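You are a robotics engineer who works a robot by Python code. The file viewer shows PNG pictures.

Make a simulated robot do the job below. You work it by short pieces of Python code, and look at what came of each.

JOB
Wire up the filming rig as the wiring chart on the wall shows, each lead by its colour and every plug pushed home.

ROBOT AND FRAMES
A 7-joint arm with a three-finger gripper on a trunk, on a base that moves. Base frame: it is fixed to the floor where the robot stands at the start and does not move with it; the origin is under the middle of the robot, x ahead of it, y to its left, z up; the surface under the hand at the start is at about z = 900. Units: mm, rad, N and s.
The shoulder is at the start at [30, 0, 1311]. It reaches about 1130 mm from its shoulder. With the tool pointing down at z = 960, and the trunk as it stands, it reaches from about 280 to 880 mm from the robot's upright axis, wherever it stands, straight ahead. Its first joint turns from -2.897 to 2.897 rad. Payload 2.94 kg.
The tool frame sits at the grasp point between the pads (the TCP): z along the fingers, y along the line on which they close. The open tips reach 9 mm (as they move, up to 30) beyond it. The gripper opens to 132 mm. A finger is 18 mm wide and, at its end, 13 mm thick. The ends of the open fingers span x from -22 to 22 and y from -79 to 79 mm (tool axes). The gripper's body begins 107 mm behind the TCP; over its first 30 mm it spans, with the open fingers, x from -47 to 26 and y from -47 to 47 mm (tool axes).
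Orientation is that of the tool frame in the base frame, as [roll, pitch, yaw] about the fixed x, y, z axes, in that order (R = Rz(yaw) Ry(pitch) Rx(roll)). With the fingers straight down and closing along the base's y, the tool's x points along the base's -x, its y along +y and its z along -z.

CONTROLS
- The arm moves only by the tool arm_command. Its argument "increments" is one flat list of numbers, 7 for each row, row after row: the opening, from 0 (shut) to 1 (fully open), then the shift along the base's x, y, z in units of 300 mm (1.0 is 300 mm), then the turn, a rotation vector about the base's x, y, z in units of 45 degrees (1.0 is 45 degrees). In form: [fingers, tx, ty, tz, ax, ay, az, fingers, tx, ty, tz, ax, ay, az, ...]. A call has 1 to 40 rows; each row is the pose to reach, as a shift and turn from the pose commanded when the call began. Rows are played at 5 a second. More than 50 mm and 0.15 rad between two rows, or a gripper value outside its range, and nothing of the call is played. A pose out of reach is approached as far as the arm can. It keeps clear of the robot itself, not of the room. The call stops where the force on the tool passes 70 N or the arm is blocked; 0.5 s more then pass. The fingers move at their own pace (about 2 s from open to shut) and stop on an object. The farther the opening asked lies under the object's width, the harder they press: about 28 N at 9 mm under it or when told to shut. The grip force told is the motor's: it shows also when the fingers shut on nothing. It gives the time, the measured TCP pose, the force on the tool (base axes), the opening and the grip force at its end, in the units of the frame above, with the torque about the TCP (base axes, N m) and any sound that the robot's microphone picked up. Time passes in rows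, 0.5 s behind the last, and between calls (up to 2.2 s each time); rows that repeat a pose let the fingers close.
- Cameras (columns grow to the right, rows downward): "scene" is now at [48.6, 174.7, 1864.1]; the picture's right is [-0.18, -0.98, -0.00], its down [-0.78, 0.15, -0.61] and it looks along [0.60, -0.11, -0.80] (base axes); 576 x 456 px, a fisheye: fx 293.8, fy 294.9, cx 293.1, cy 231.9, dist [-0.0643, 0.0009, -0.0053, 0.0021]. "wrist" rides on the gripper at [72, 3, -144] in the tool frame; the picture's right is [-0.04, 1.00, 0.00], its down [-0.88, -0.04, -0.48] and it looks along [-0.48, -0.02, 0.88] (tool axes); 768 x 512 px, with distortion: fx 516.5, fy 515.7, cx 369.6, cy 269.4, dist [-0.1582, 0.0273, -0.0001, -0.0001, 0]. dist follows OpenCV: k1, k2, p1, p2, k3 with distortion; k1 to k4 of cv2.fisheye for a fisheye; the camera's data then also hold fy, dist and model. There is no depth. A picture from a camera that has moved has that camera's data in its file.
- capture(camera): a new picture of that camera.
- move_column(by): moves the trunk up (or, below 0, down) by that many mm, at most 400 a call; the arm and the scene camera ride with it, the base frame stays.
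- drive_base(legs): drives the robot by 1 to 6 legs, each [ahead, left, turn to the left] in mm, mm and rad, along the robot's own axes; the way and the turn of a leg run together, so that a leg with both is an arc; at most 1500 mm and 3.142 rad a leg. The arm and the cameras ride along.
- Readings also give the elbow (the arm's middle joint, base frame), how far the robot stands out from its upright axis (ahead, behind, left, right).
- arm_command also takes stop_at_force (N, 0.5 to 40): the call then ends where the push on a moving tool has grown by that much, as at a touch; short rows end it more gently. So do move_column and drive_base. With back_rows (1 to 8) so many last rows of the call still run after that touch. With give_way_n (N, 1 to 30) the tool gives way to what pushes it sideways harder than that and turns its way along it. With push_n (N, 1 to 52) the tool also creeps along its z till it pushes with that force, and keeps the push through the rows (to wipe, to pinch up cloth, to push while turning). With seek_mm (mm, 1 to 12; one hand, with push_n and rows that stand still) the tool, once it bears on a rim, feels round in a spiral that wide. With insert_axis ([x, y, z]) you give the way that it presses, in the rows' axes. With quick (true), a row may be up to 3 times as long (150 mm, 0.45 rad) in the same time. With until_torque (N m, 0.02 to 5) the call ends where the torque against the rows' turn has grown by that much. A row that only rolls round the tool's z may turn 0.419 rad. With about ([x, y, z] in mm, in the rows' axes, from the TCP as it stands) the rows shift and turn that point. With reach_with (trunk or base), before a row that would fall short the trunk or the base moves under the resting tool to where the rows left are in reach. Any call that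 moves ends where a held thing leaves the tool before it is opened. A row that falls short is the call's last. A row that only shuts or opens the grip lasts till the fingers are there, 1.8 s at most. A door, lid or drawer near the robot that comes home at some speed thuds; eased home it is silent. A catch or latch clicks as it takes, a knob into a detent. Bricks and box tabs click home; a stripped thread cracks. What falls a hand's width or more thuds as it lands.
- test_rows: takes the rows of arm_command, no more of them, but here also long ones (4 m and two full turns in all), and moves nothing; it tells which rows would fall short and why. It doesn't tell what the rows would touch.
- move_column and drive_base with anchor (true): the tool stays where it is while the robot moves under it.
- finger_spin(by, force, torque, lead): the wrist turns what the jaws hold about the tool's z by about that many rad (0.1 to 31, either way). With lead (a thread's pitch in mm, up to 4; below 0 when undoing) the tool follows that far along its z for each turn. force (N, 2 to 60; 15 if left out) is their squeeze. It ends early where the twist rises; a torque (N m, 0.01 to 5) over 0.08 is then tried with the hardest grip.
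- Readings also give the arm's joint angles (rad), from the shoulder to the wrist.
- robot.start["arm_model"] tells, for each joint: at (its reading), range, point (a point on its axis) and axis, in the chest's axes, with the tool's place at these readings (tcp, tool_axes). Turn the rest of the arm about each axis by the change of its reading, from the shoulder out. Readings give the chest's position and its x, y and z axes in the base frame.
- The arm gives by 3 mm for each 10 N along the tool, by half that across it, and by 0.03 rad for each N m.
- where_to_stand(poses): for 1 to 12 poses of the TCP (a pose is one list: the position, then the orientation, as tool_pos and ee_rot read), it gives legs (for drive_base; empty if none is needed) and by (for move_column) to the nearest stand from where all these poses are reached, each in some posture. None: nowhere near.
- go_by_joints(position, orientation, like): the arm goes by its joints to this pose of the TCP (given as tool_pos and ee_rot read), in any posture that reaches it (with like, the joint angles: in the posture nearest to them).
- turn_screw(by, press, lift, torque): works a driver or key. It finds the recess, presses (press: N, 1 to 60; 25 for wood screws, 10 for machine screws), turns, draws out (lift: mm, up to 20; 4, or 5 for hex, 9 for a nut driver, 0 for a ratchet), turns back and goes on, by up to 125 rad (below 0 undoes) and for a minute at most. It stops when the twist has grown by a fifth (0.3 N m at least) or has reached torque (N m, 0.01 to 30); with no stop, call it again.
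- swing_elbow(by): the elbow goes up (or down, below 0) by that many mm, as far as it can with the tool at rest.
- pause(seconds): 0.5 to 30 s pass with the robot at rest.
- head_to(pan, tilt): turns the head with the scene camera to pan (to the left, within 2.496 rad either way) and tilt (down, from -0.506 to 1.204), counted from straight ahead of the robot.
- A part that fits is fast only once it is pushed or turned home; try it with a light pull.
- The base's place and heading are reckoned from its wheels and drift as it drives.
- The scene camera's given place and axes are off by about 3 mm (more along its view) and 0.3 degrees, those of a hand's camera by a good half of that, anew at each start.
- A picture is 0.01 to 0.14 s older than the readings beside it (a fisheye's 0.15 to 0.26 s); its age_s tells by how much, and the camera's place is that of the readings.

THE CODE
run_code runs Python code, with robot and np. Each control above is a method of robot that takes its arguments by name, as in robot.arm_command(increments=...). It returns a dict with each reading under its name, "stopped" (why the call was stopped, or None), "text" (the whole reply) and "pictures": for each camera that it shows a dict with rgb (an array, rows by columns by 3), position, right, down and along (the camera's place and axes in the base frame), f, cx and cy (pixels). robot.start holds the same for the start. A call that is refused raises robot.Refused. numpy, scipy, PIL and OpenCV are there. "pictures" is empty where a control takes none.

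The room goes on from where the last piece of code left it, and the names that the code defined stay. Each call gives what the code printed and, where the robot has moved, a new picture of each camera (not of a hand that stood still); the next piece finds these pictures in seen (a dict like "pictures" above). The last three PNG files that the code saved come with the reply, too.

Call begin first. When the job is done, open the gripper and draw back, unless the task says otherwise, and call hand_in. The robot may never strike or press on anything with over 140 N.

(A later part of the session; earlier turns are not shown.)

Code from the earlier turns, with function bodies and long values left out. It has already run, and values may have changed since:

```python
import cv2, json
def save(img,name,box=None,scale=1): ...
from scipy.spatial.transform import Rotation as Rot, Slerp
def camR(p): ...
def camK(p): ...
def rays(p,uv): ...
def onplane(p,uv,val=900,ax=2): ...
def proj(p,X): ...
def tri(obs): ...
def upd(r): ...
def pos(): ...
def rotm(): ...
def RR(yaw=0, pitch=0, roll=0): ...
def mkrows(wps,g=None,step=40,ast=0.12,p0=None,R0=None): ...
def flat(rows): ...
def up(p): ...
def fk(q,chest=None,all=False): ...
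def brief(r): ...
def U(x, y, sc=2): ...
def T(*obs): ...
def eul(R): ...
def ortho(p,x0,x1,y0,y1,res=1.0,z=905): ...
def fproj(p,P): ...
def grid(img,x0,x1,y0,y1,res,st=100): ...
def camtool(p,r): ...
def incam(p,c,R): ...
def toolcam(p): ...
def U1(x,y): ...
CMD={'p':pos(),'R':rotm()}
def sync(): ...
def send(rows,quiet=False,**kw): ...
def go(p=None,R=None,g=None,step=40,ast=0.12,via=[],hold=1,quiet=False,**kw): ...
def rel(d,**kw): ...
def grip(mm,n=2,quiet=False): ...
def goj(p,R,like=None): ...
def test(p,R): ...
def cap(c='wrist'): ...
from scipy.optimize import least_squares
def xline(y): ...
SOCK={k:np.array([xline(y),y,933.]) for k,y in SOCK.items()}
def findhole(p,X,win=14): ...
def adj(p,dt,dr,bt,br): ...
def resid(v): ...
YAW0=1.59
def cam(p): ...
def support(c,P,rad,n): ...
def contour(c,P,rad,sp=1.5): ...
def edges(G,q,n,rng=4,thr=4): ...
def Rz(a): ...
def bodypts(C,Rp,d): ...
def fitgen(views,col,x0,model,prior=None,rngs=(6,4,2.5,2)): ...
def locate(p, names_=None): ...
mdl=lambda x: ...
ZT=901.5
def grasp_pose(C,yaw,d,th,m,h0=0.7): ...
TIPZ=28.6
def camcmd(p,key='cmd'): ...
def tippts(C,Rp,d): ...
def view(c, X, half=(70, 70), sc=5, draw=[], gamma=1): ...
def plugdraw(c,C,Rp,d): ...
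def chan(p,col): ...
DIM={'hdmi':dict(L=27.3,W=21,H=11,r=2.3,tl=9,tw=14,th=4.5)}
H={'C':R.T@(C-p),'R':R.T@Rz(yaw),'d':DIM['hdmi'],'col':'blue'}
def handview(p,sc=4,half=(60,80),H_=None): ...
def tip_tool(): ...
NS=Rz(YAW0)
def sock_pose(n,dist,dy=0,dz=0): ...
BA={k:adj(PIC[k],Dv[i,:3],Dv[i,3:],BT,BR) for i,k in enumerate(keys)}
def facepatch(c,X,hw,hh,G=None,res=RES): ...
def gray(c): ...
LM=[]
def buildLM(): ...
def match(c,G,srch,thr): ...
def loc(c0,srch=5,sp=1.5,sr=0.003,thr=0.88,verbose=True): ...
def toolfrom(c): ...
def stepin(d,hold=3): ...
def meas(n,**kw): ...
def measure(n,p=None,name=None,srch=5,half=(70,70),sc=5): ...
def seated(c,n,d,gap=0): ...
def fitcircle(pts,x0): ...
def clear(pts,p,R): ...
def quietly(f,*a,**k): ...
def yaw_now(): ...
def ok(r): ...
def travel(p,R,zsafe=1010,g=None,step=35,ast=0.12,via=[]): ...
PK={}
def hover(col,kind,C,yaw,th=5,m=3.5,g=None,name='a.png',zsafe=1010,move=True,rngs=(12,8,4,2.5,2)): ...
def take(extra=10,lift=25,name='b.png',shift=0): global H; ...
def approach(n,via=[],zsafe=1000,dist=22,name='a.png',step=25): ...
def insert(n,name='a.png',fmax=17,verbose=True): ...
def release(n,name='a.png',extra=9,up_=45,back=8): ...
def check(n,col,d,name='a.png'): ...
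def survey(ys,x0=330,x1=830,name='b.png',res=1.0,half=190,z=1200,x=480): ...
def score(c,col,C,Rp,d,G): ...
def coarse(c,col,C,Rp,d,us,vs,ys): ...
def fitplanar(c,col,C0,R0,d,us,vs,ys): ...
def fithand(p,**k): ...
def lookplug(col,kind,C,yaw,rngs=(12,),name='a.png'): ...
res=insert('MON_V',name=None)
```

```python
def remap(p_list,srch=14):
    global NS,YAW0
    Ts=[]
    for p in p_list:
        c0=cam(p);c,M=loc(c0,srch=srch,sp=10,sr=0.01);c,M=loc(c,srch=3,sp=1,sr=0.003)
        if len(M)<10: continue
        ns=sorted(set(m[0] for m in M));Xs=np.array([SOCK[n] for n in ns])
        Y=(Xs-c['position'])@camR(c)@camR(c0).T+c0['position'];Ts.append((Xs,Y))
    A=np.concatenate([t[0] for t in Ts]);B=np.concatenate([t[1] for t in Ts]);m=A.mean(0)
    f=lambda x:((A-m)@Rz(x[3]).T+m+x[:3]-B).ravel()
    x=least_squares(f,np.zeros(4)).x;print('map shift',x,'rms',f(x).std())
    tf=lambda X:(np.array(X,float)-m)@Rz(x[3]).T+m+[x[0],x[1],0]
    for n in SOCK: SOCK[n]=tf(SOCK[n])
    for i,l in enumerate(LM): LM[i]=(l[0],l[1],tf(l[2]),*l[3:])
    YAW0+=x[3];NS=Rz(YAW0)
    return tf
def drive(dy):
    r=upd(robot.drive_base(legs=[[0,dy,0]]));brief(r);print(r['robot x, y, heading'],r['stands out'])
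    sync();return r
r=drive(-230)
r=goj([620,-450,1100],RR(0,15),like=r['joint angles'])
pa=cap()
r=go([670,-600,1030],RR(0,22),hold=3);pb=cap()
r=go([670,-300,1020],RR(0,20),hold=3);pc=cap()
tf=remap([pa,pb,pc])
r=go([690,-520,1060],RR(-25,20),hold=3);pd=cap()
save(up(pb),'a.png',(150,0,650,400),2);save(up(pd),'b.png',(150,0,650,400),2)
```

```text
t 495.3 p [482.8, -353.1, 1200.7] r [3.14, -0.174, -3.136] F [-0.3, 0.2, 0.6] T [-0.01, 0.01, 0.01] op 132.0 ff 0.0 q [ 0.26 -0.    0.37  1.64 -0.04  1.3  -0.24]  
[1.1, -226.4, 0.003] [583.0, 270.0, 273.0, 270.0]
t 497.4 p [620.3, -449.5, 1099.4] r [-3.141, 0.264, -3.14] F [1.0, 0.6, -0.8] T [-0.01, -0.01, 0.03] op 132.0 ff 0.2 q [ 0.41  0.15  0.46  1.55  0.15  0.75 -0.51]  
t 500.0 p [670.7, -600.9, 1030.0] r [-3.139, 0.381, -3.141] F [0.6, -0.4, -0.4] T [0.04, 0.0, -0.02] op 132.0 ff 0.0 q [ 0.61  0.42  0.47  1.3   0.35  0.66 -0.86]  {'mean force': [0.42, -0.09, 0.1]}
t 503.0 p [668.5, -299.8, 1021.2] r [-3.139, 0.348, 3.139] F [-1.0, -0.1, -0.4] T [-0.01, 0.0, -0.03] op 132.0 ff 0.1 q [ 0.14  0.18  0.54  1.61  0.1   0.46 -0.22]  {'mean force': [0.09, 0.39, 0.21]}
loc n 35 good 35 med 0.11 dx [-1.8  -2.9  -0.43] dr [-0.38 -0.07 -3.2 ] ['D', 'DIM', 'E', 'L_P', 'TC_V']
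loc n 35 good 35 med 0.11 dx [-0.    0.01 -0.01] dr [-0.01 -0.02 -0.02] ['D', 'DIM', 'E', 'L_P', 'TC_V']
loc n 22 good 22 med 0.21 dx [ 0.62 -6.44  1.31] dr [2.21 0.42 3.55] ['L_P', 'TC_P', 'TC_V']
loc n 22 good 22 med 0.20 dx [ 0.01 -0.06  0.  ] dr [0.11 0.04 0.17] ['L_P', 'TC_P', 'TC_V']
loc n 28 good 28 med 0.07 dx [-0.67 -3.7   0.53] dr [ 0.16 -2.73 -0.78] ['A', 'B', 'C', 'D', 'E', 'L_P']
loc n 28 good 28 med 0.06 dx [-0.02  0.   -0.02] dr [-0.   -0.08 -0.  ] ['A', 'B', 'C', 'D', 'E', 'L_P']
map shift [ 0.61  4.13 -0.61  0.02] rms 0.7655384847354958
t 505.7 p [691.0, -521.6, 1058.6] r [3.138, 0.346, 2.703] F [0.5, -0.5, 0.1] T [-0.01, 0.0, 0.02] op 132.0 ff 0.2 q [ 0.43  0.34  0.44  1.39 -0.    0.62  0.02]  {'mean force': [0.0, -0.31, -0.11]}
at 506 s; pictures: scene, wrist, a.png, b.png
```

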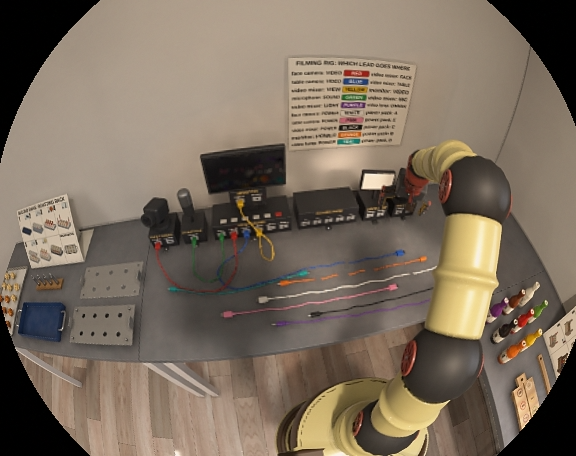

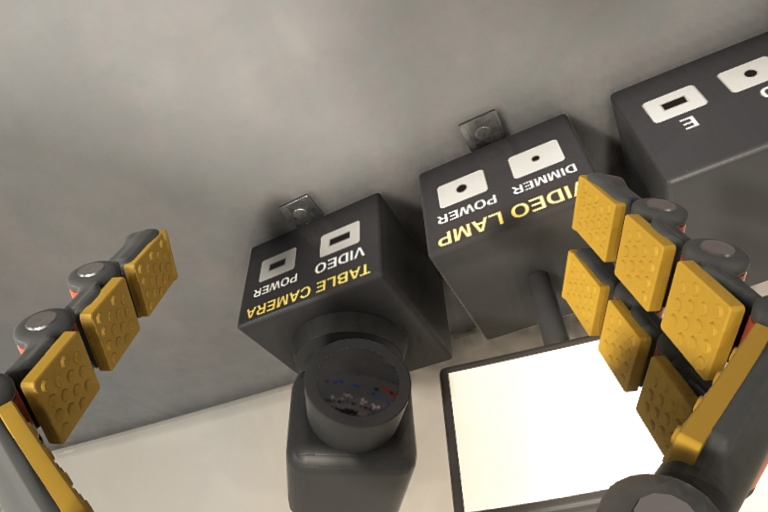

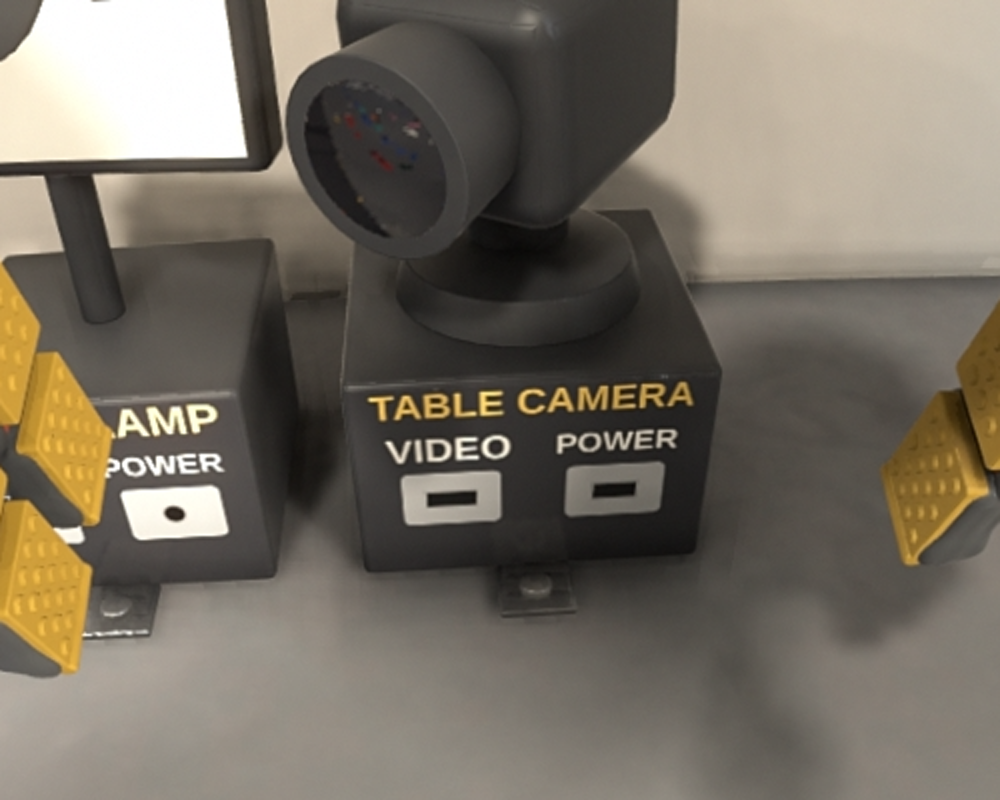

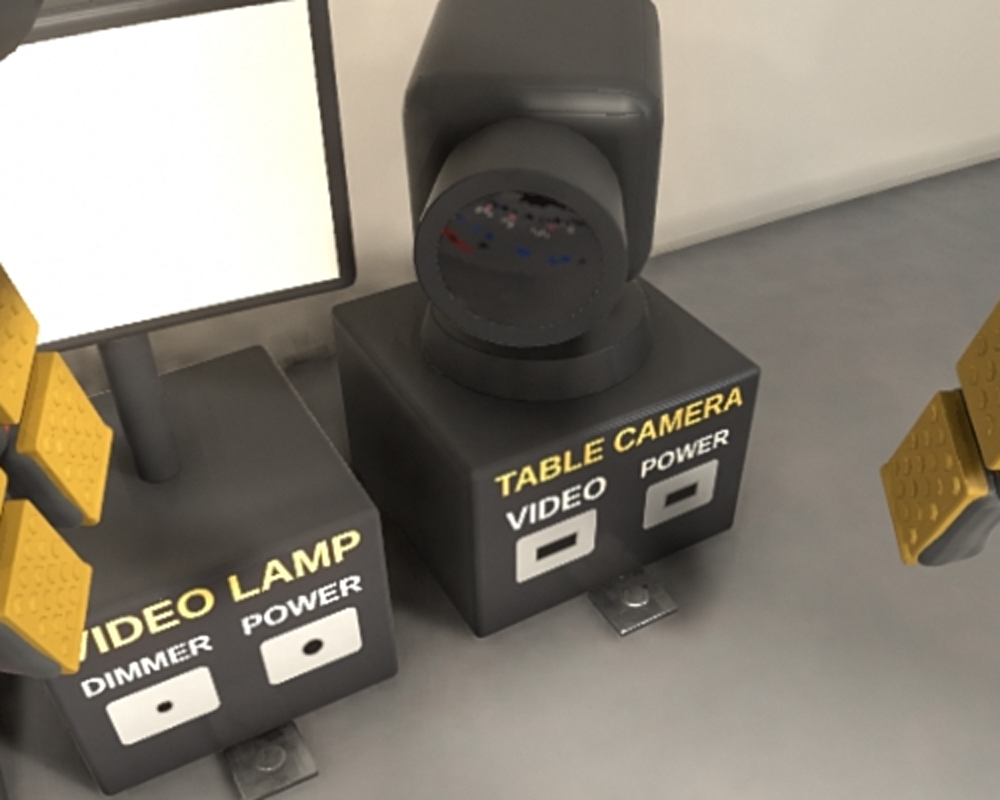

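```python
BA['tb']=loc(cam(pb),verbose=False)[0];BA['td']=loc(cam(pd),verbose=False)[0]
o=lambda l:[(x+300,y) for x,y in l]
x,er,LENS2=fitcircle({'tb':o([(345,53),(287,130),(410,258),(468,190),(420,85),(325,215)]),'td':o([(515,168),(416,255),(525,346),(627,258),(445,195),(600,315)])},[780,-590,1040,-20,-30,26])
print(x,er.max(),LENS2.min(0),LENS2.max(0))
Rr=Rot.from_euler('yz',x[3:5],degrees=True).as_matrix()
LP2=np.concatenate([x[:3]+(LENS2[::10]-x[:3])*k+Rr[:,0]*t for t in np.arange(0,30,2) for k in(1,.7,.4)])
print('lamp BR',tri([(BA['tb'],U(247+300,157)),(BA['td'],U(338+300,277))]))
print('head corner',tri([(BA['tb'],U(535+300,15)),(BA['td'],U(635+300,105))]))
cc=x[:3]+Rr[:,0]*(28+32)
HP=np.array([cc+Rr@np.array([-32,a,b]) for a in np.arange(-32,33,4) for b in np.arange(-32,33,4)]+[cc+Rr@np.array([a,b,32]) for a in np.arange(-32,33,4) for b in np.arange(-32,33,4)]);print(HP.min(0),HP.max(0))
for n in('TC_V','TC_P'):
    for th in(8,10,12,14):
        p,R=grasp_pose(SOCK[n]-NS[:,0]*13.65,YAW0,DIM['hdmi'],th,4.5,0);print(n,th,clear(LP2,p,R),clear(HP,p,R))
```

```text
[ 785.85 -577.62 1043.04   -3.94  -31.47   26.26] 0.753865792002395 [ 772.06 -600.04 1016.84] [ 799.64 -555.21 1069.24]
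lamp BR (array([ 818.91, -540.09, 1032.5 ]), [np.float64(0.025446194172221125), np.float64(0.0259743821221863)])
head corner (array([ 796.79, -616.71, 1073.55]), [np.float64(0.95401403986718), np.float64(0.8700683767011383)])
[ 791.1  -651.68 1013.04] [ 878.96 -563.76 1081.29]
TC_V 8 [9.7, 9.0, 2.2, 17.9] [7.8, 21.9, 20.1, 21.8]
TC_V 10 [12.0, 13.4, 5.6, 18.1] [12.5, 26.5, 22.5, 23.4]
TC_V 12 [14.4, 17.9, 8.8, 18.6] [16.9, 31.1, 24.8, 25.1]
TC_V 14 [17.4, 22.2, 11.9, 19.3] [21.3, 35.7, 26.9, 27.0]
TC_P 8 [27.4, 10.3, 3.6, 30.3] [9.0, 22.1, 20.3, 21.7]
TC_P 10 [30.6, 14.3, 6.5, 30.2] [12.3, 26.7, 22.7, 23.3]
TC_P 12 [33.8, 18.5, 9.5, 30.3] [16.2, 31.3, 24.9, 25.1]
TC_P 14 [36.9, 22.8, 12.5, 30.5] [20.7, 35.9, 27.1, 27.1]
at 506 s; pictures: none, as the robot has not moved
```

```python
def addLM(n,c):
    G=gray(c)
    for i,l in enumerate(LM):
        if l[0]==n:
            t=facepatch(c,l[2],l[3],l[4],G)
            if t is not None: LM[i]=(*l[:5],t)
uv=findhole(BA['tb'],SOCK['TC_P']);print(uv,fproj(BA['tb'],SOCK['TC_P']))
addLM('TC_P',BA['tb'])
hover('blue','hdmi',[607.5,-532],-88,11,4.5,name=None,zsafe=1020,g=40)
take(extra=9,name=None)
e=approach('TC_V',via=[([640,-560,990],RR(-60,11))],zsafe=985,name=None)
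res=insert('TC_V',name=None)
if res=='home': release('TC_V',back=25);survey([100,-200,-500])
```

```text
None [[310.54 266.31]]
plug [ 609.7  -531.54  907.  ] -88.5 err 0.22 111/135 sc 65
q [0.398, 0.394, 0.532, 1.414, -0.257, 0.735, 1.325]
refit [-0.54  2.63  0.  ] touch at h0 -1.6 [-0.17, 1.26, 2.48]
opening 20.9 20.9 ff 28.3 [0.05, 0.15, -0.12]
hand fit [ 1.88 -0.23 -0.61] err 0.47 81/143 sc 71
hand fit [-0.29 -0.03 -0.75] err 0.43 93/143 sc 63
loc n 22 good 22 med 0.11 dx [-1.26 -0.82  1.11] dr [-0.51 -1.76  0.04] ['DIM', 'L_P', 'TC_V']
tip rel TC_V [-21.57  -2.79  -0.29] ang [ 0.08 -0.02 -1.07]
F [0.07, -0.12, 0.06] op 21.0 q [0.517, 0.759, 0.337, 1.002, 0.134, 0.88, -0.648]
   tip [-4.61  0.24  0.64] ang [ 0.   -0.03  0.36]
x-2.8 y0.3 z0.4 F0,0,-0 | x-2.1 y1.1 z-0.9 F-0,-0,0 | x-0.9 y0.1 z-0.0 F-0,0,0 | x-0.4 y0.1 z-0.3 F-0,0,0 | x0.4 y0.1 z-0.6 F-0,-0,0 | x1.4 y0.0 z-0.6 F-1,-0,1 | x2.1 y-0.1 z-0.6 F-3,0,1 | x3.0 y0.1 z-0.6 F-5,-0,1 | x3.6 y0.2 z-0.6 F-6,-1,0 | x4.1 y0.2 z-0.6 F-7,1,0 | x4.7 y0.1 z-0.6 F-9,0,2 | x5.3 y0.1 z-0.6 F-10,1,2 | x7.9 y-0.0 z-0.6 F-9,0,1 | x9.0 y-0.0 z-0.6 F-9,-0,1 snap | x9.5 y0.0 z-0.6 F-11,-1,1 | x9.5 y0.0 z-0.7 F-15,0,2
TC_V home ['snap'] e [ 9.51  0.01 -0.67]
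F [0.02, 0.33, 0.12]
TC_V blue gap [0.19] [np.float64(0.40709341499388074), 82, 112] lm 19
at 561 s; pictures: scene, wrist, a.png, b.png
```

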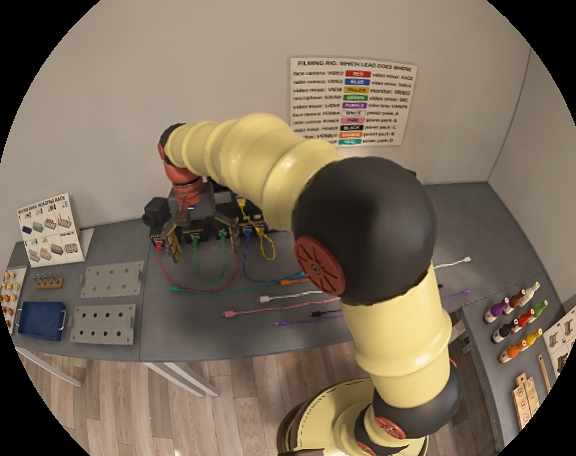

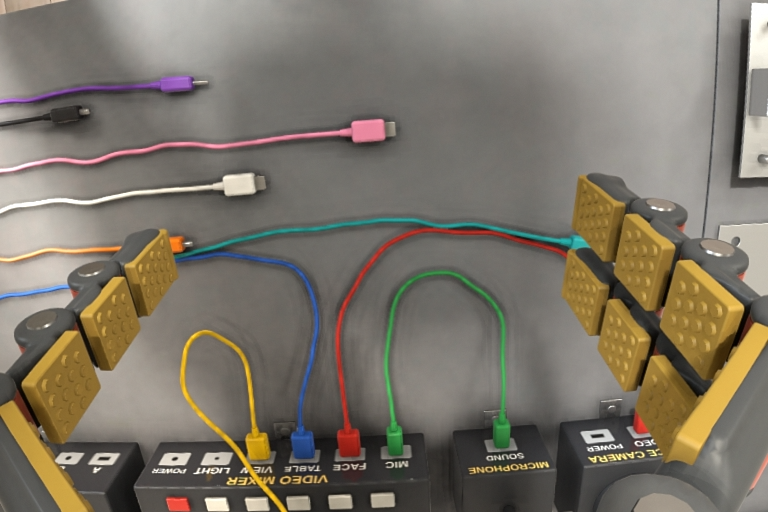

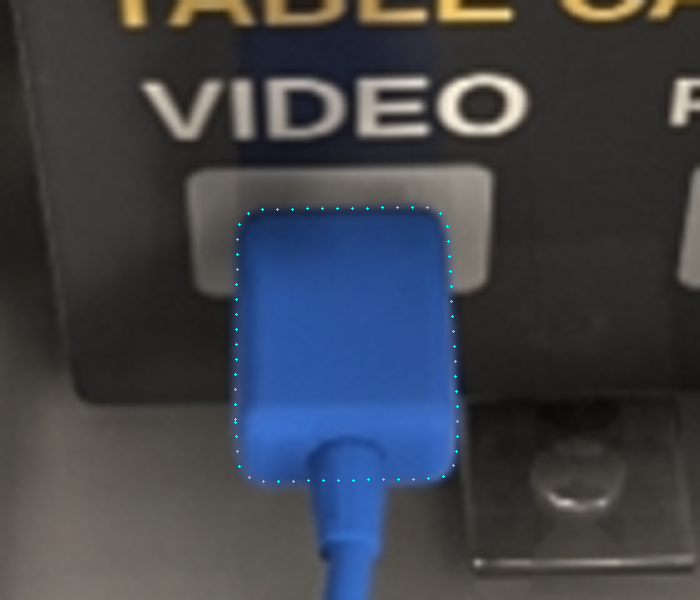

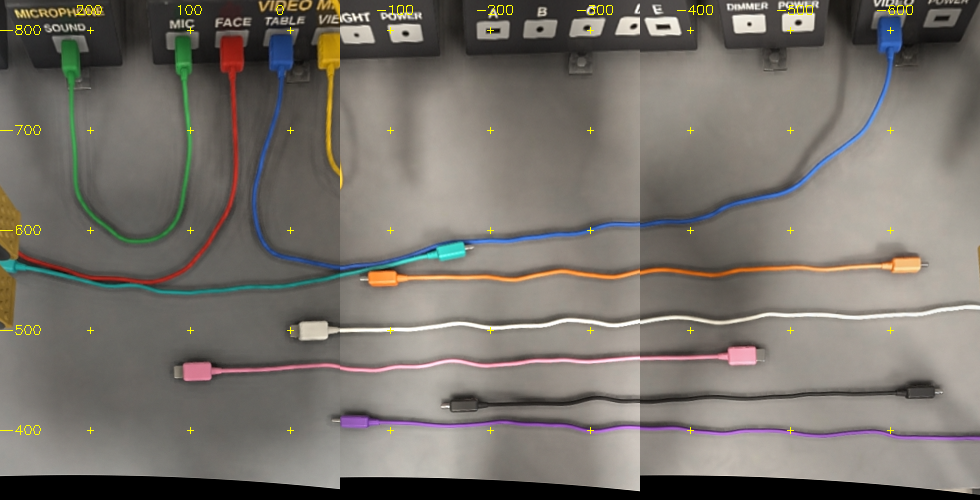

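```python
def zone(p,C,yaw,d,th,m,op,name='b.png',shift=0):
    c=camcmd(p);x0,x1,y0,y1=C[0]-70,C[0]+70,C[1]-90,C[1]+90;res=0.25
    im=ortho(c,x0,x1,y0,y1,res,z=ZT+3)
    pg,R=grasp_pose(C,yaw,d,th,m);pg=pg+Rz(yaw)[:,1]*shift
    for xa,xb,s_ in((-22,-4,1),(4,22,1),(-9,9,-1)):
        P=np.array([[xa,s_*op/2,TIPZ],[xb,s_*op/2,TIPZ],[xb,s_*(op/2+13),TIPZ],[xa,s_*(op/2+13),TIPZ]])@R.T+pg
        cv2.polylines(im,[np.c_[(y1-P[:,1])/res,(x1-P[:,0])/res].astype(np.int32)],True,(255,255,0),1)
    save(im,name)
def peek(col,kind,C,yaw,th=5,m=3.5,op=None,zsafe=1010,name='b.png'):
    hover(col,kind,C,yaw,th,m,g=100,name=None,zsafe=zsafe)
    zone(PK['pic'],PK['C'],PK['yaw'],DIM[kind],th,m,op or DIM[kind]['W']+7,name)
peek('teal','dc',[568,289],85,2,4.5)
```

```text
plug [565.74 287.95 907.8 ] 80.2 err 0.19 106/116 sc 56
q [-0.737, 0.667, 0.393, 1.105, 0.031, 0.948, -0.759]
at 566 s; pictures: scene, wrist, b.png
```

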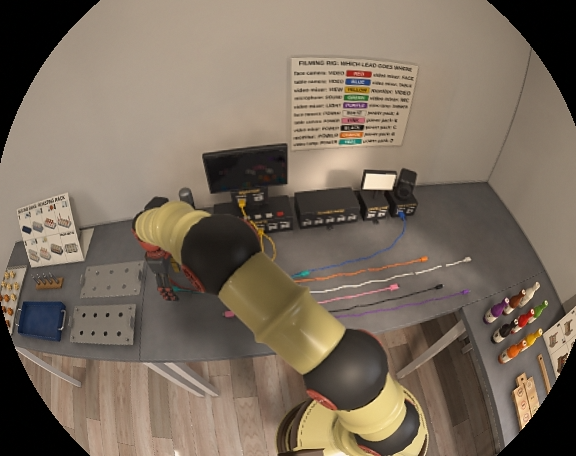

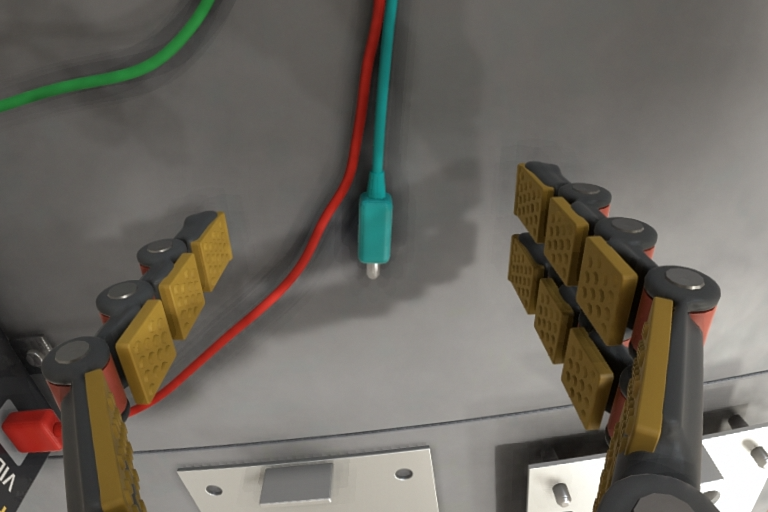

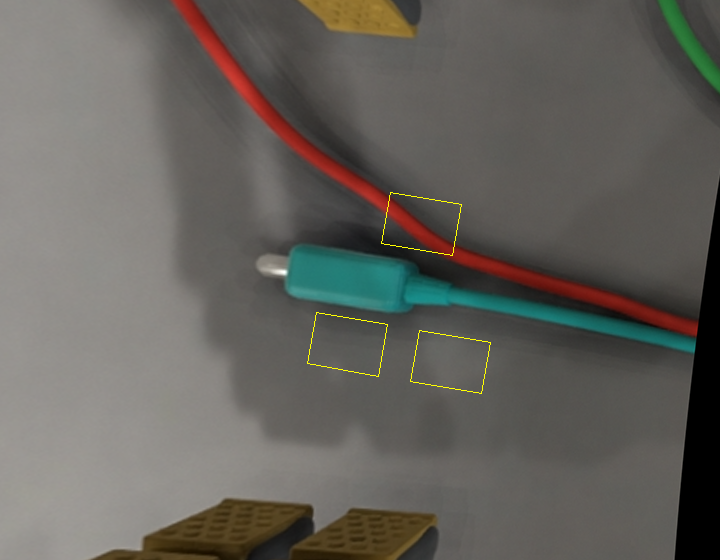

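```python
def take(extra=10,lift=25,name='b.png',shift=0,h0=None):
    global H
    col,kind,C,yaw,th,m=[PK[k] for k in('col','kind','C','yaw','th','m')];d=DIM[kind]
    hb=2. if h0 is None else h0+2
    p,R=grasp_pose(C,yaw,d,th,m,hb);p=p+Rz(yaw)[:,1]*shift
    ok(go(p+[0,0,13],R,g=d['W']+extra,quiet=True,hold=3));r=ok(go(p,R,step=4,hold=3,quiet=True))
    if r['mean force'][2]>2.5: brief(r);ok(rel([0,0,15]));raise RuntimeError('early touch')
    C2,y2,_=quietly(lookplug,col,kind,C,yaw,name=None,rngs=(5,));dd=C2-C;dd[2]=0
    if np.linalg.norm(dd)<4: ok(rel(dd,quiet=True,hold=2))
    for i in range(10):
        r=ok(rel([0,0,-0.6],hold=3,quiet=True));h=hb-0.6*(i+1)
        if r['mean force'][2]>1.2 or (h0 is not None and h<=h0-.6): break
    print('refit',dd,'h',round(h,1),r['mean force'])
    r=grip(0,3,quiet=True);op=r['opening'];R=CMD['R']
    r=ok(rel([0,0,lift],step=8,hold=3,quiet=True));print('opening',op,r['opening'],'ff',r['finger_force'],r['mean force'])
    pg,Rg=grasp_pose(C,yaw,d,th,m,0. if h0 is None else h+1.2)
    H={'C':Rg.T@(C-pg)+[0,.3,0],'R':Rg.T@Rz(yaw),'d':d,'col':col}
    pc=cap();H['C'],H['R']=fithand(pc)
    if name: save(handview(pc,5,(50,70)),name)
    if abs(r['opening']-d['W'])>2.2: raise RuntimeError('odd opening')
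PK['m']=3.5
take(extra=7,h0=3.8)
```

```text
refit [-0.6   0.26  0.  ] h 2.8 [0.0, 0.2, -0.4]
opening 13.1 13.1 ff 27.6 [-0.21, -0.13, -0.24]
hand fit [ 0.54  0.19 -0.13] err 0.33 93/123 sc 64
at 577 s; pictures: scene, wrist, b.png
```

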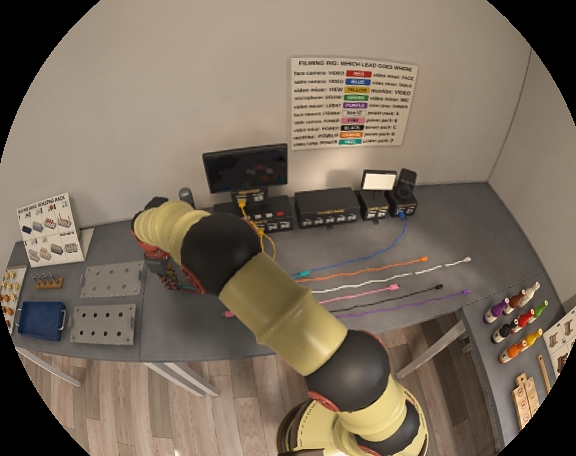

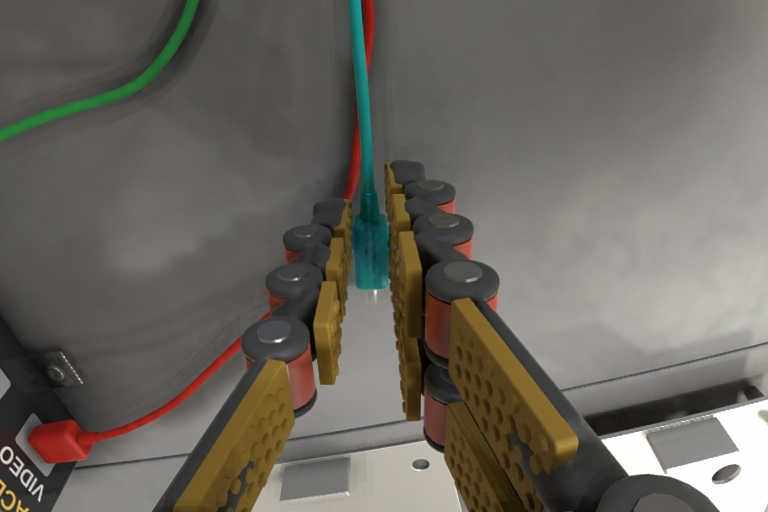

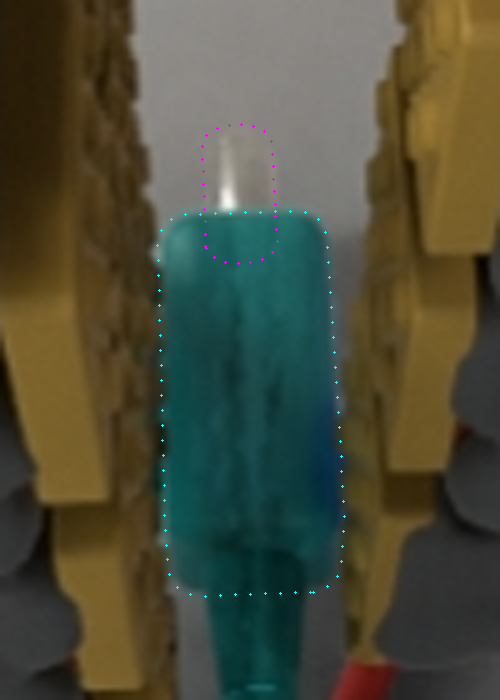

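```python
e=approach('D',via=[([600,230,1030],RR(50,2)),([635,50,1060],RR(0,2)),([645,-150,1060],RR(-30,2)),([690,-300,1020],RR(-15,2))],zsafe=1000)
```

```text
hand fit [ 0.04 -0.09 -0.01] err 0.30 91/123 sc 61
loc n 24 good 24 med 0.16 dx [-0.46  0.46  0.11] dr [-1.22 -2.43 -2.31] ['A', 'B', 'D', 'DIM', 'E', 'L_P']
tip rel D [-21.74  -1.41  -1.24] ang [ 0.06  0.06 -0.41]
F [-0.13, -0.04, -0.06] op 13.1 q [0.164, 0.602, 0.419, 1.166, 0.01, 0.911, -0.201]
   tip [-4.97  0.23  0.56] ang [-0.07 -0.32  0.05]
at 593 s; pictures: scene, wrist, a.png
```

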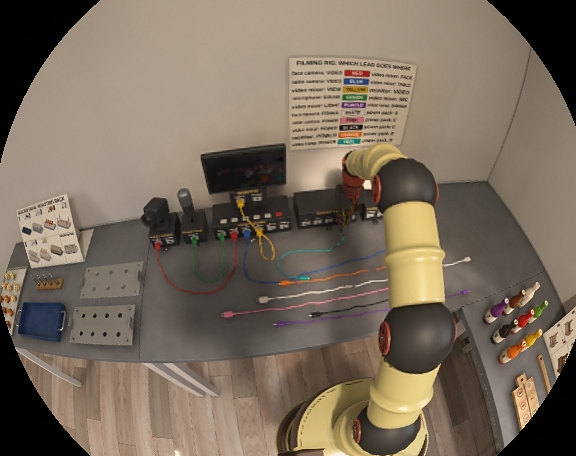

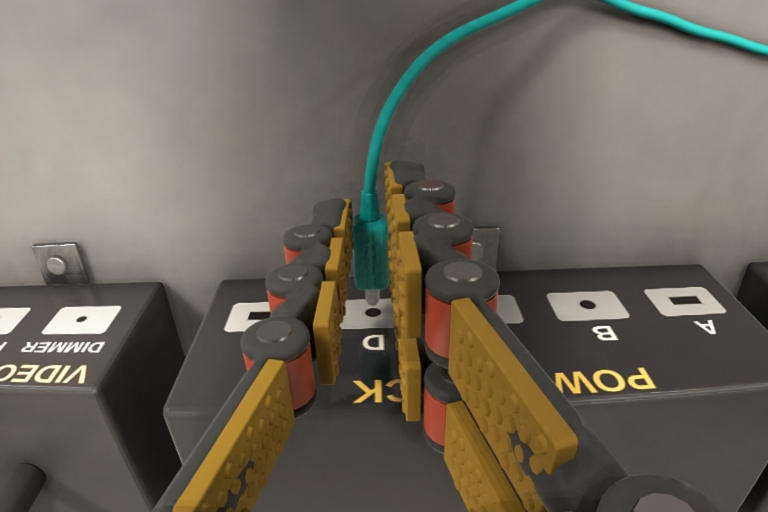

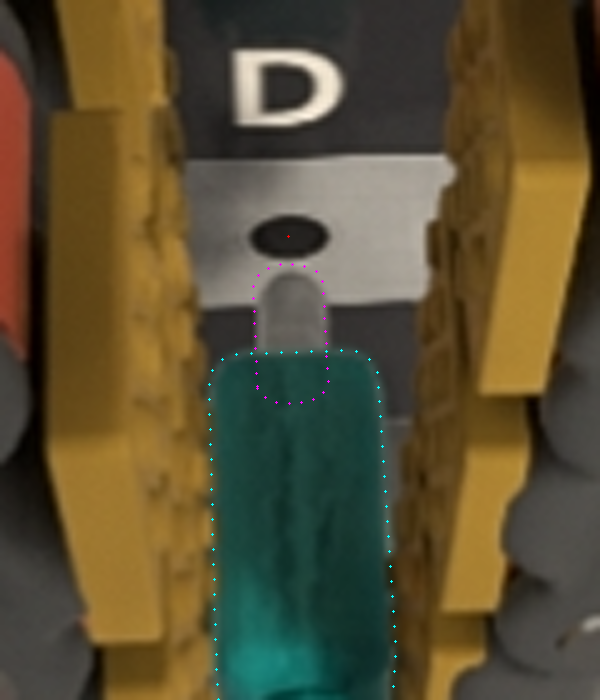

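```python
res=insert('D',name=None)
if res=='home':
    release('D');peek('teal','dc',[579,-161],-80,6,3.5)
```

```text
x-2.7 y0.1 z-0.3 F-0,0,-1 | x-1.5 y0.1 z-0.3 F-0,-0,-0 | x-0.3 y0.0 z-0.1 F0,-0,-0 | x0.4 y-0.5 z1.4 F-0,0,-1 | x0.9 y0.2 z-0.1 F-1,2,-1 | x1.8 y0.3 z-0.2 F-2,1,-1 | x3.0 y0.3 z-0.2 F-4,1,-0 | x4.0 y0.3 z-0.2 F-5,1,-0 | x4.4 y0.3 z-0.2 F-7,1,0 | x5.1 y0.3 z-0.3 F-9,1,0 | x5.9 y0.3 z-0.3 F-11,-0,1 | x8.4 y0.3 z-0.4 F-11,-0,2 | x8.8 y0.3 z-0.4 F-8,1,-1 snap | x9.8 y0.3 z-0.4 F-10,0,-1 | x9.9 y0.3 z-0.4 F-13,-0,1 | x9.9 y0.3 z-0.5 F-16,0,2
D home ['snap'] e [ 9.92  0.29 -0.48]
F [-0.18, 0.33, 0.42]
D teal gap [0.55] [np.float64(0.41929636309544094), 77, 100] lm 26
plug [ 586.37 -175.44  907.8 ] -85.0 err 0.19 37/42 sc 23
q [-0.187, 0.227, 0.613, 1.587, -0.159, 0.719, 1.709]
at 620 s; pictures: scene, wrist, a.png, b.png
```

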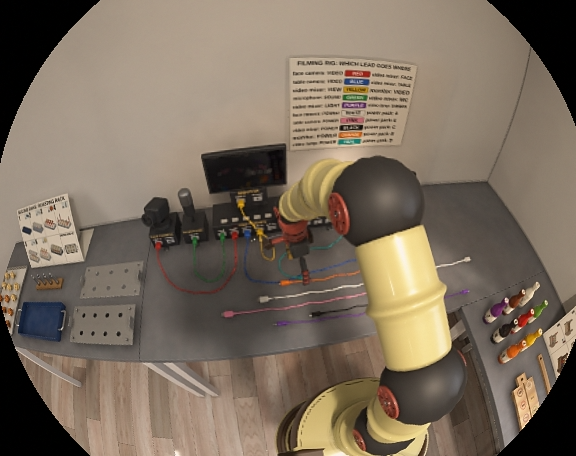

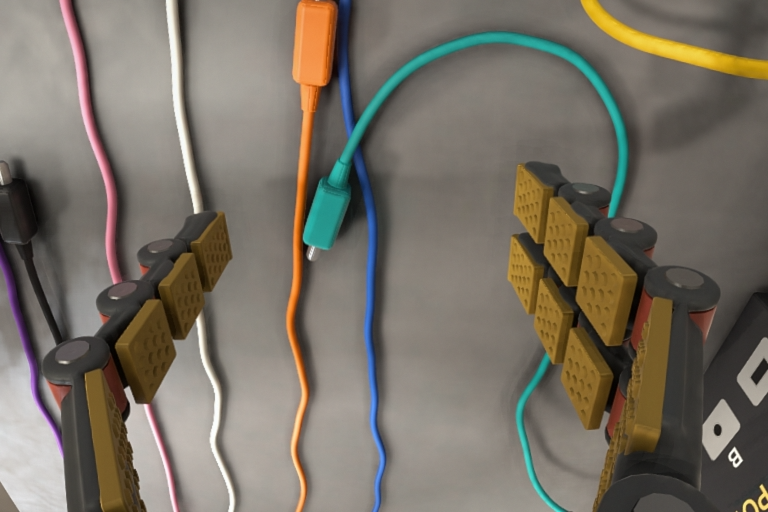

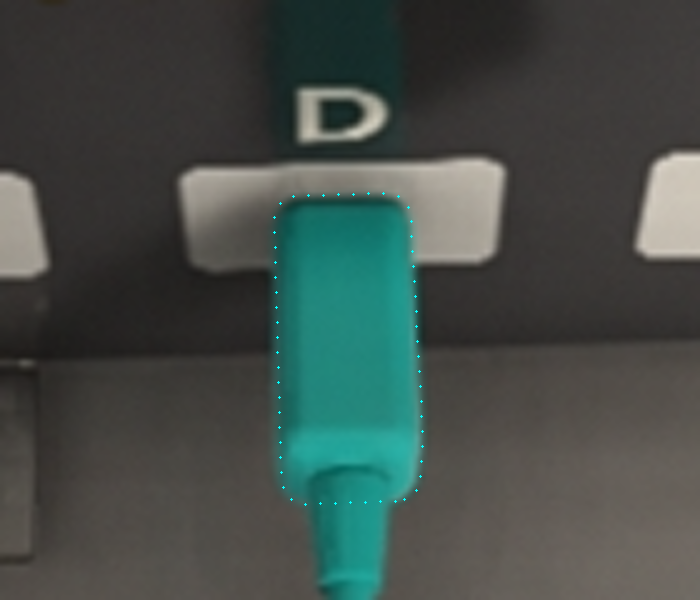

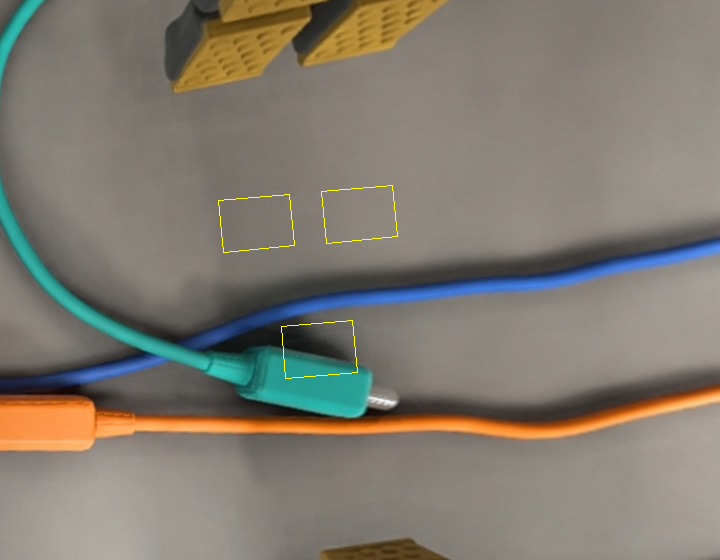

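```python
n1=np.cross(*rays(BA['tb'],[U(547,157),U(530,2)]));n2=np.cross(*rays(BA['td'],[U(638,277),U(608,2)]));dd=np.cross(n1,n2);print('lamp edge dir',dd/np.linalg.norm(dd))
peek('teal','dc',[562,-161],-102,3,3.5,zsafe=960)
```

```text
lamp edge dir [-0.05  0.02 -1.  ]
plug [ 561.49 -159.44  907.8 ] -102.5 err 0.19 102/115 sc 62
q [-0.161, 0.211, 0.621, 1.6, -0.066, 0.728, 1.993]
at 623 s; pictures: scene, wrist, b.png
```

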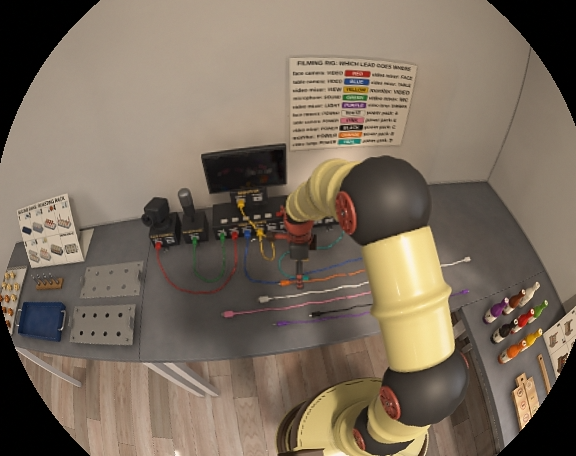

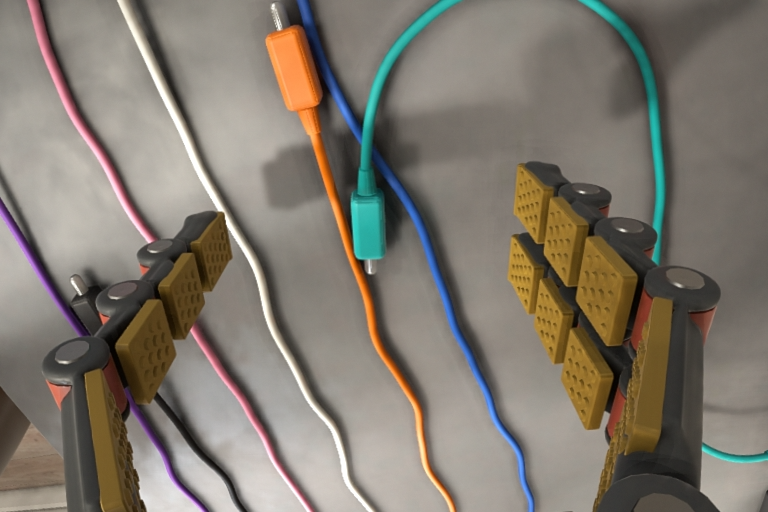

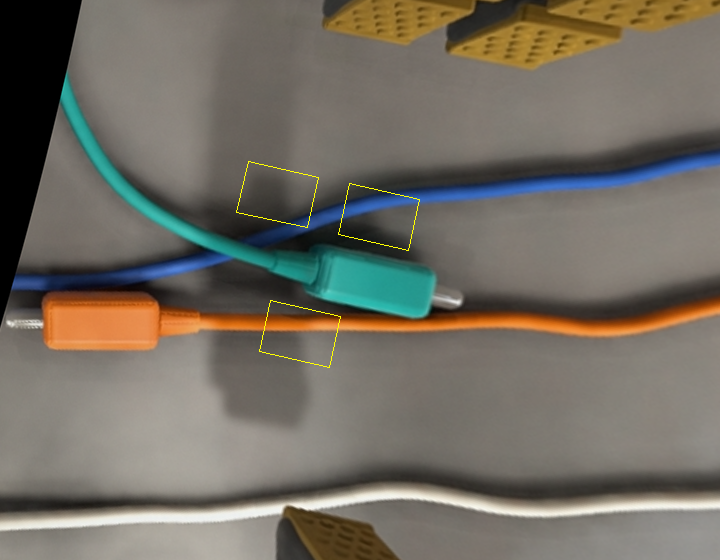

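```python
take(extra=7,h0=4.0,name=None)
e=approach('L_P',via=[([580,-230,1010],RR(-95,3)),([640,-430,1000],RR(-60,3))],zsafe=1000)
```

```text
refit [ 0.61 -0.27  0.  ] h 3.0 [-0.22, 0.13, 0.33]
opening 12.8 12.8 ff 27.6 [0.26, -0.08, -0.07]
hand fit [0.74 0.16 0.02] err 0.42 83/123 sc 68
hand fit [-0.25 -0.12 -0.02] err 0.34 82/123 sc 64
loc n 27 good 27 med 0.11 dx [-0.48 -0.45  0.68] dr [-0.38 -1.75 -3.94] ['D', 'E', 'L_P', 'TC_P', 'TC_V']
tip rel L_P [-21.61  -2.71   0.78] ang [-0.03 -0.08 -0.44]
F [0.02, 0.19, -0.48] op 13.3 q [0.389, 0.738, 0.358, 0.998, 0.028, 0.995, -0.431]
   tip [-5.62  0.38 -0.63] ang [ 0.02 -0.02  0.04]
at 646 s; pictures: scene, wrist, a.png
```

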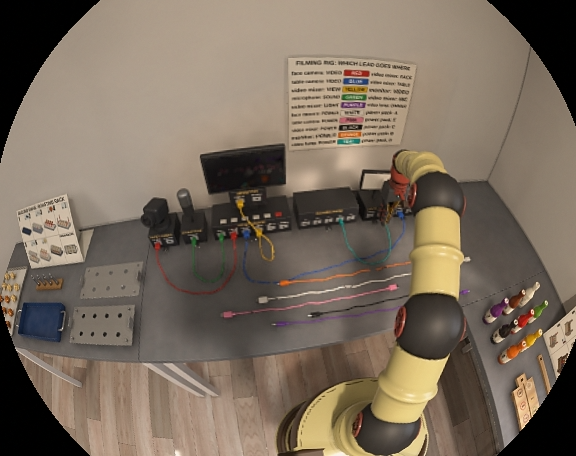

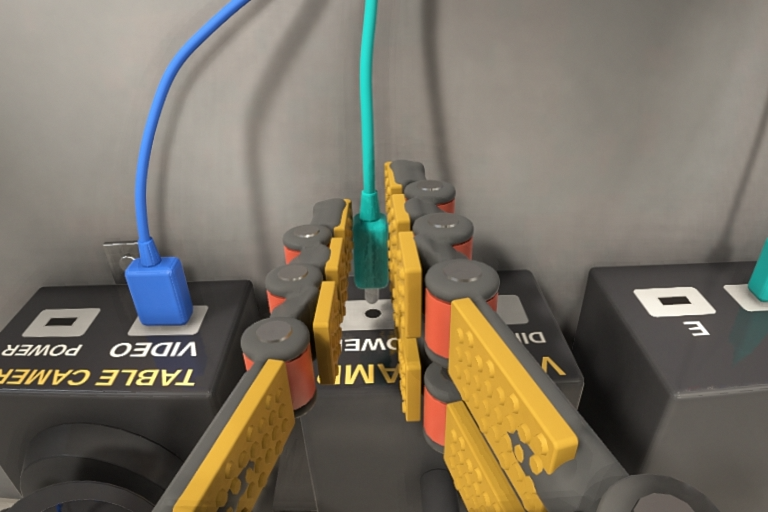

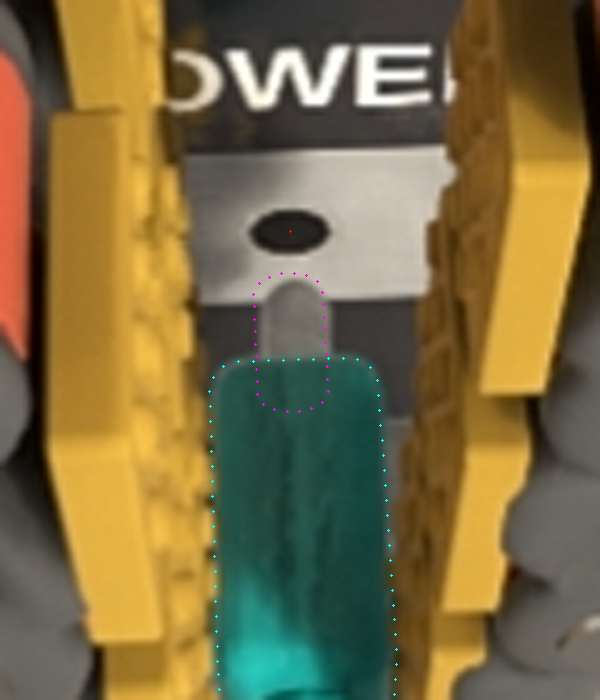

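```python
pp,R=sock_pose('L_P',-10);cl=clear(LP2,pp,R);print(cl)
assert min(cl)>6
res=insert('L_P',name=None)
if res=='home':
    release('L_P',back=18);survey([-60,-350,-650])
```

```text
[41.6, 15.8, 21.3, 39.8]
x-3.6 y0.3 z-0.5 F-0,-0,0 | x-2.1 y0.2 z0.3 F0,-0,0 | x-0.6 y1.0 z-0.7 F0,-0,-0 | x-0.5 y1.0 z-0.9 F0,-0,0 | x0.4 y0.5 z-0.4 F-1,1,-0 | x1.2 y0.5 z-0.4 F-2,2,-0 | x1.8 y0.5 z-0.4 F-3,1,-0 | x3.4 y0.5 z-0.4 F-6,2,1 | x4.0 y0.5 z-0.4 F-7,2,2 | x4.7 y0.5 z-0.4 F-9,1,0 | x5.4 y0.5 z-0.4 F-11,1,1 | x7.7 y0.5 z-0.5 F-9,0,1 | x8.1 y0.5 z-0.5 F-9,-0,-0 snap | x9.3 y0.4 z-0.5 F-10,-0,-1 | x9.3 y0.4 z-0.5 F-12,0,0 | x9.4 y0.4 z-0.5 F-16,1,3
L_P home ['snap'] e [ 9.37  0.42 -0.54]
F [-0.35, -0.25, 0.03]
L_P teal gap [0.46] [np.float64(0.5142333564477042), 60, 96] lm 27
at 680 s; pictures: scene, wrist, a.png, b.png
```

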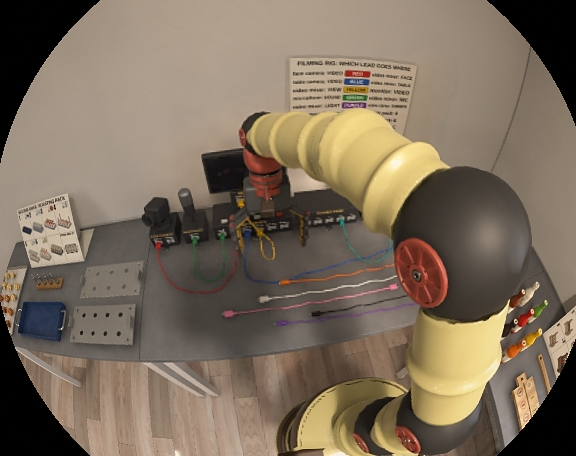

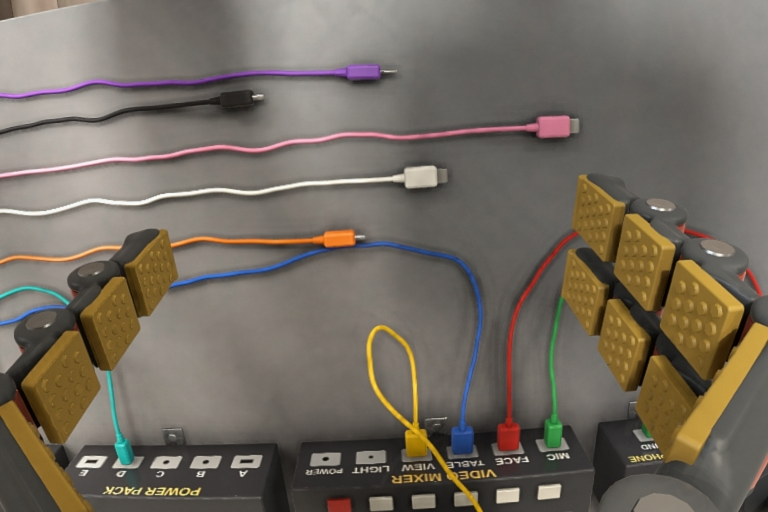

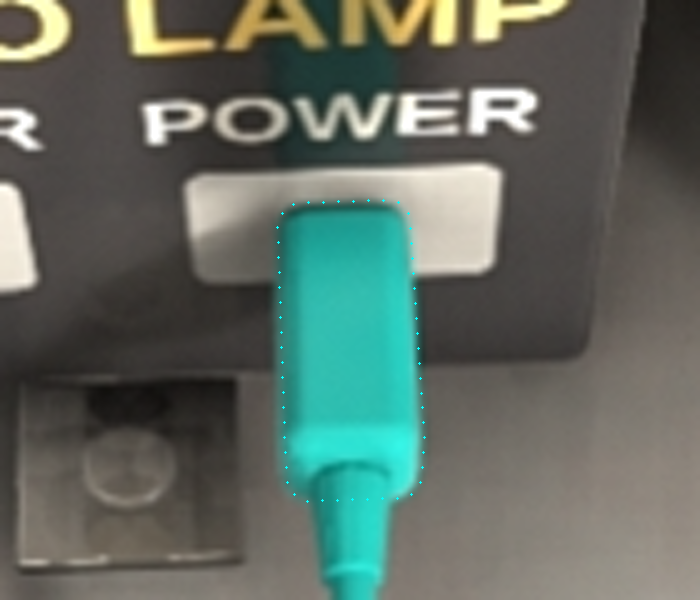

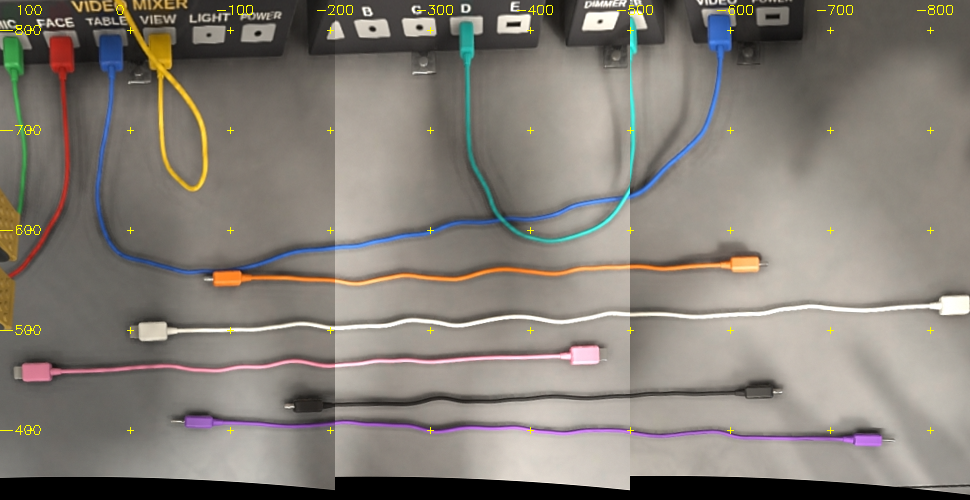

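```python
hover('pink','usb',[459,95],91.5,5,3.5,name=None,zsafe=1000)
take(extra=9,name=None)
e=approach('E',via=[([500,50,1060],RR(60,5)),([600,-150,1090],RR(10,5)),([670,-360,1040],RR(-10,5))],zsafe=1010)
```

```text
plug [457.47  95.61 906.7 ] 88.8 err 0.10 103/125 sc 38
q [-0.574, 0.138, 0.66, 1.67, 0.126, 0.63, -1.117]
refit [ 0.86 -0.25  0.  ] h -1.6 [0.09, -0.49, 1.56]
opening 18.1 18.1 ff 27.9 [-0.23, 0.37, 0.03]
hand fit [ 0.03  0.27 -1.43] err 0.41 92/135 sc 34
hand fit [ 0.01 -0.18  0.53] err 0.23 112/135 sc 30
loc n 32 good 32 med 0.15 dx [-0.7   0.7   0.35] dr [-0.03 -1.52 -2.25] ['A', 'B', 'C', 'DIM', 'E', 'L_P']
tip rel E [-20.27  -0.95   0.49] ang [ 0.04 -0.13  0.39]
F [0.27, -0.02, -0.44] op 18.1 q [0.232, 0.588, 0.447, 1.164, 0.035, 0.855, -0.295]
   tip [-5.95 -1.25 -0.88] ang [ 0.08  0.   -0.12]
at 710 s; pictures: scene, wrist, a.png
```

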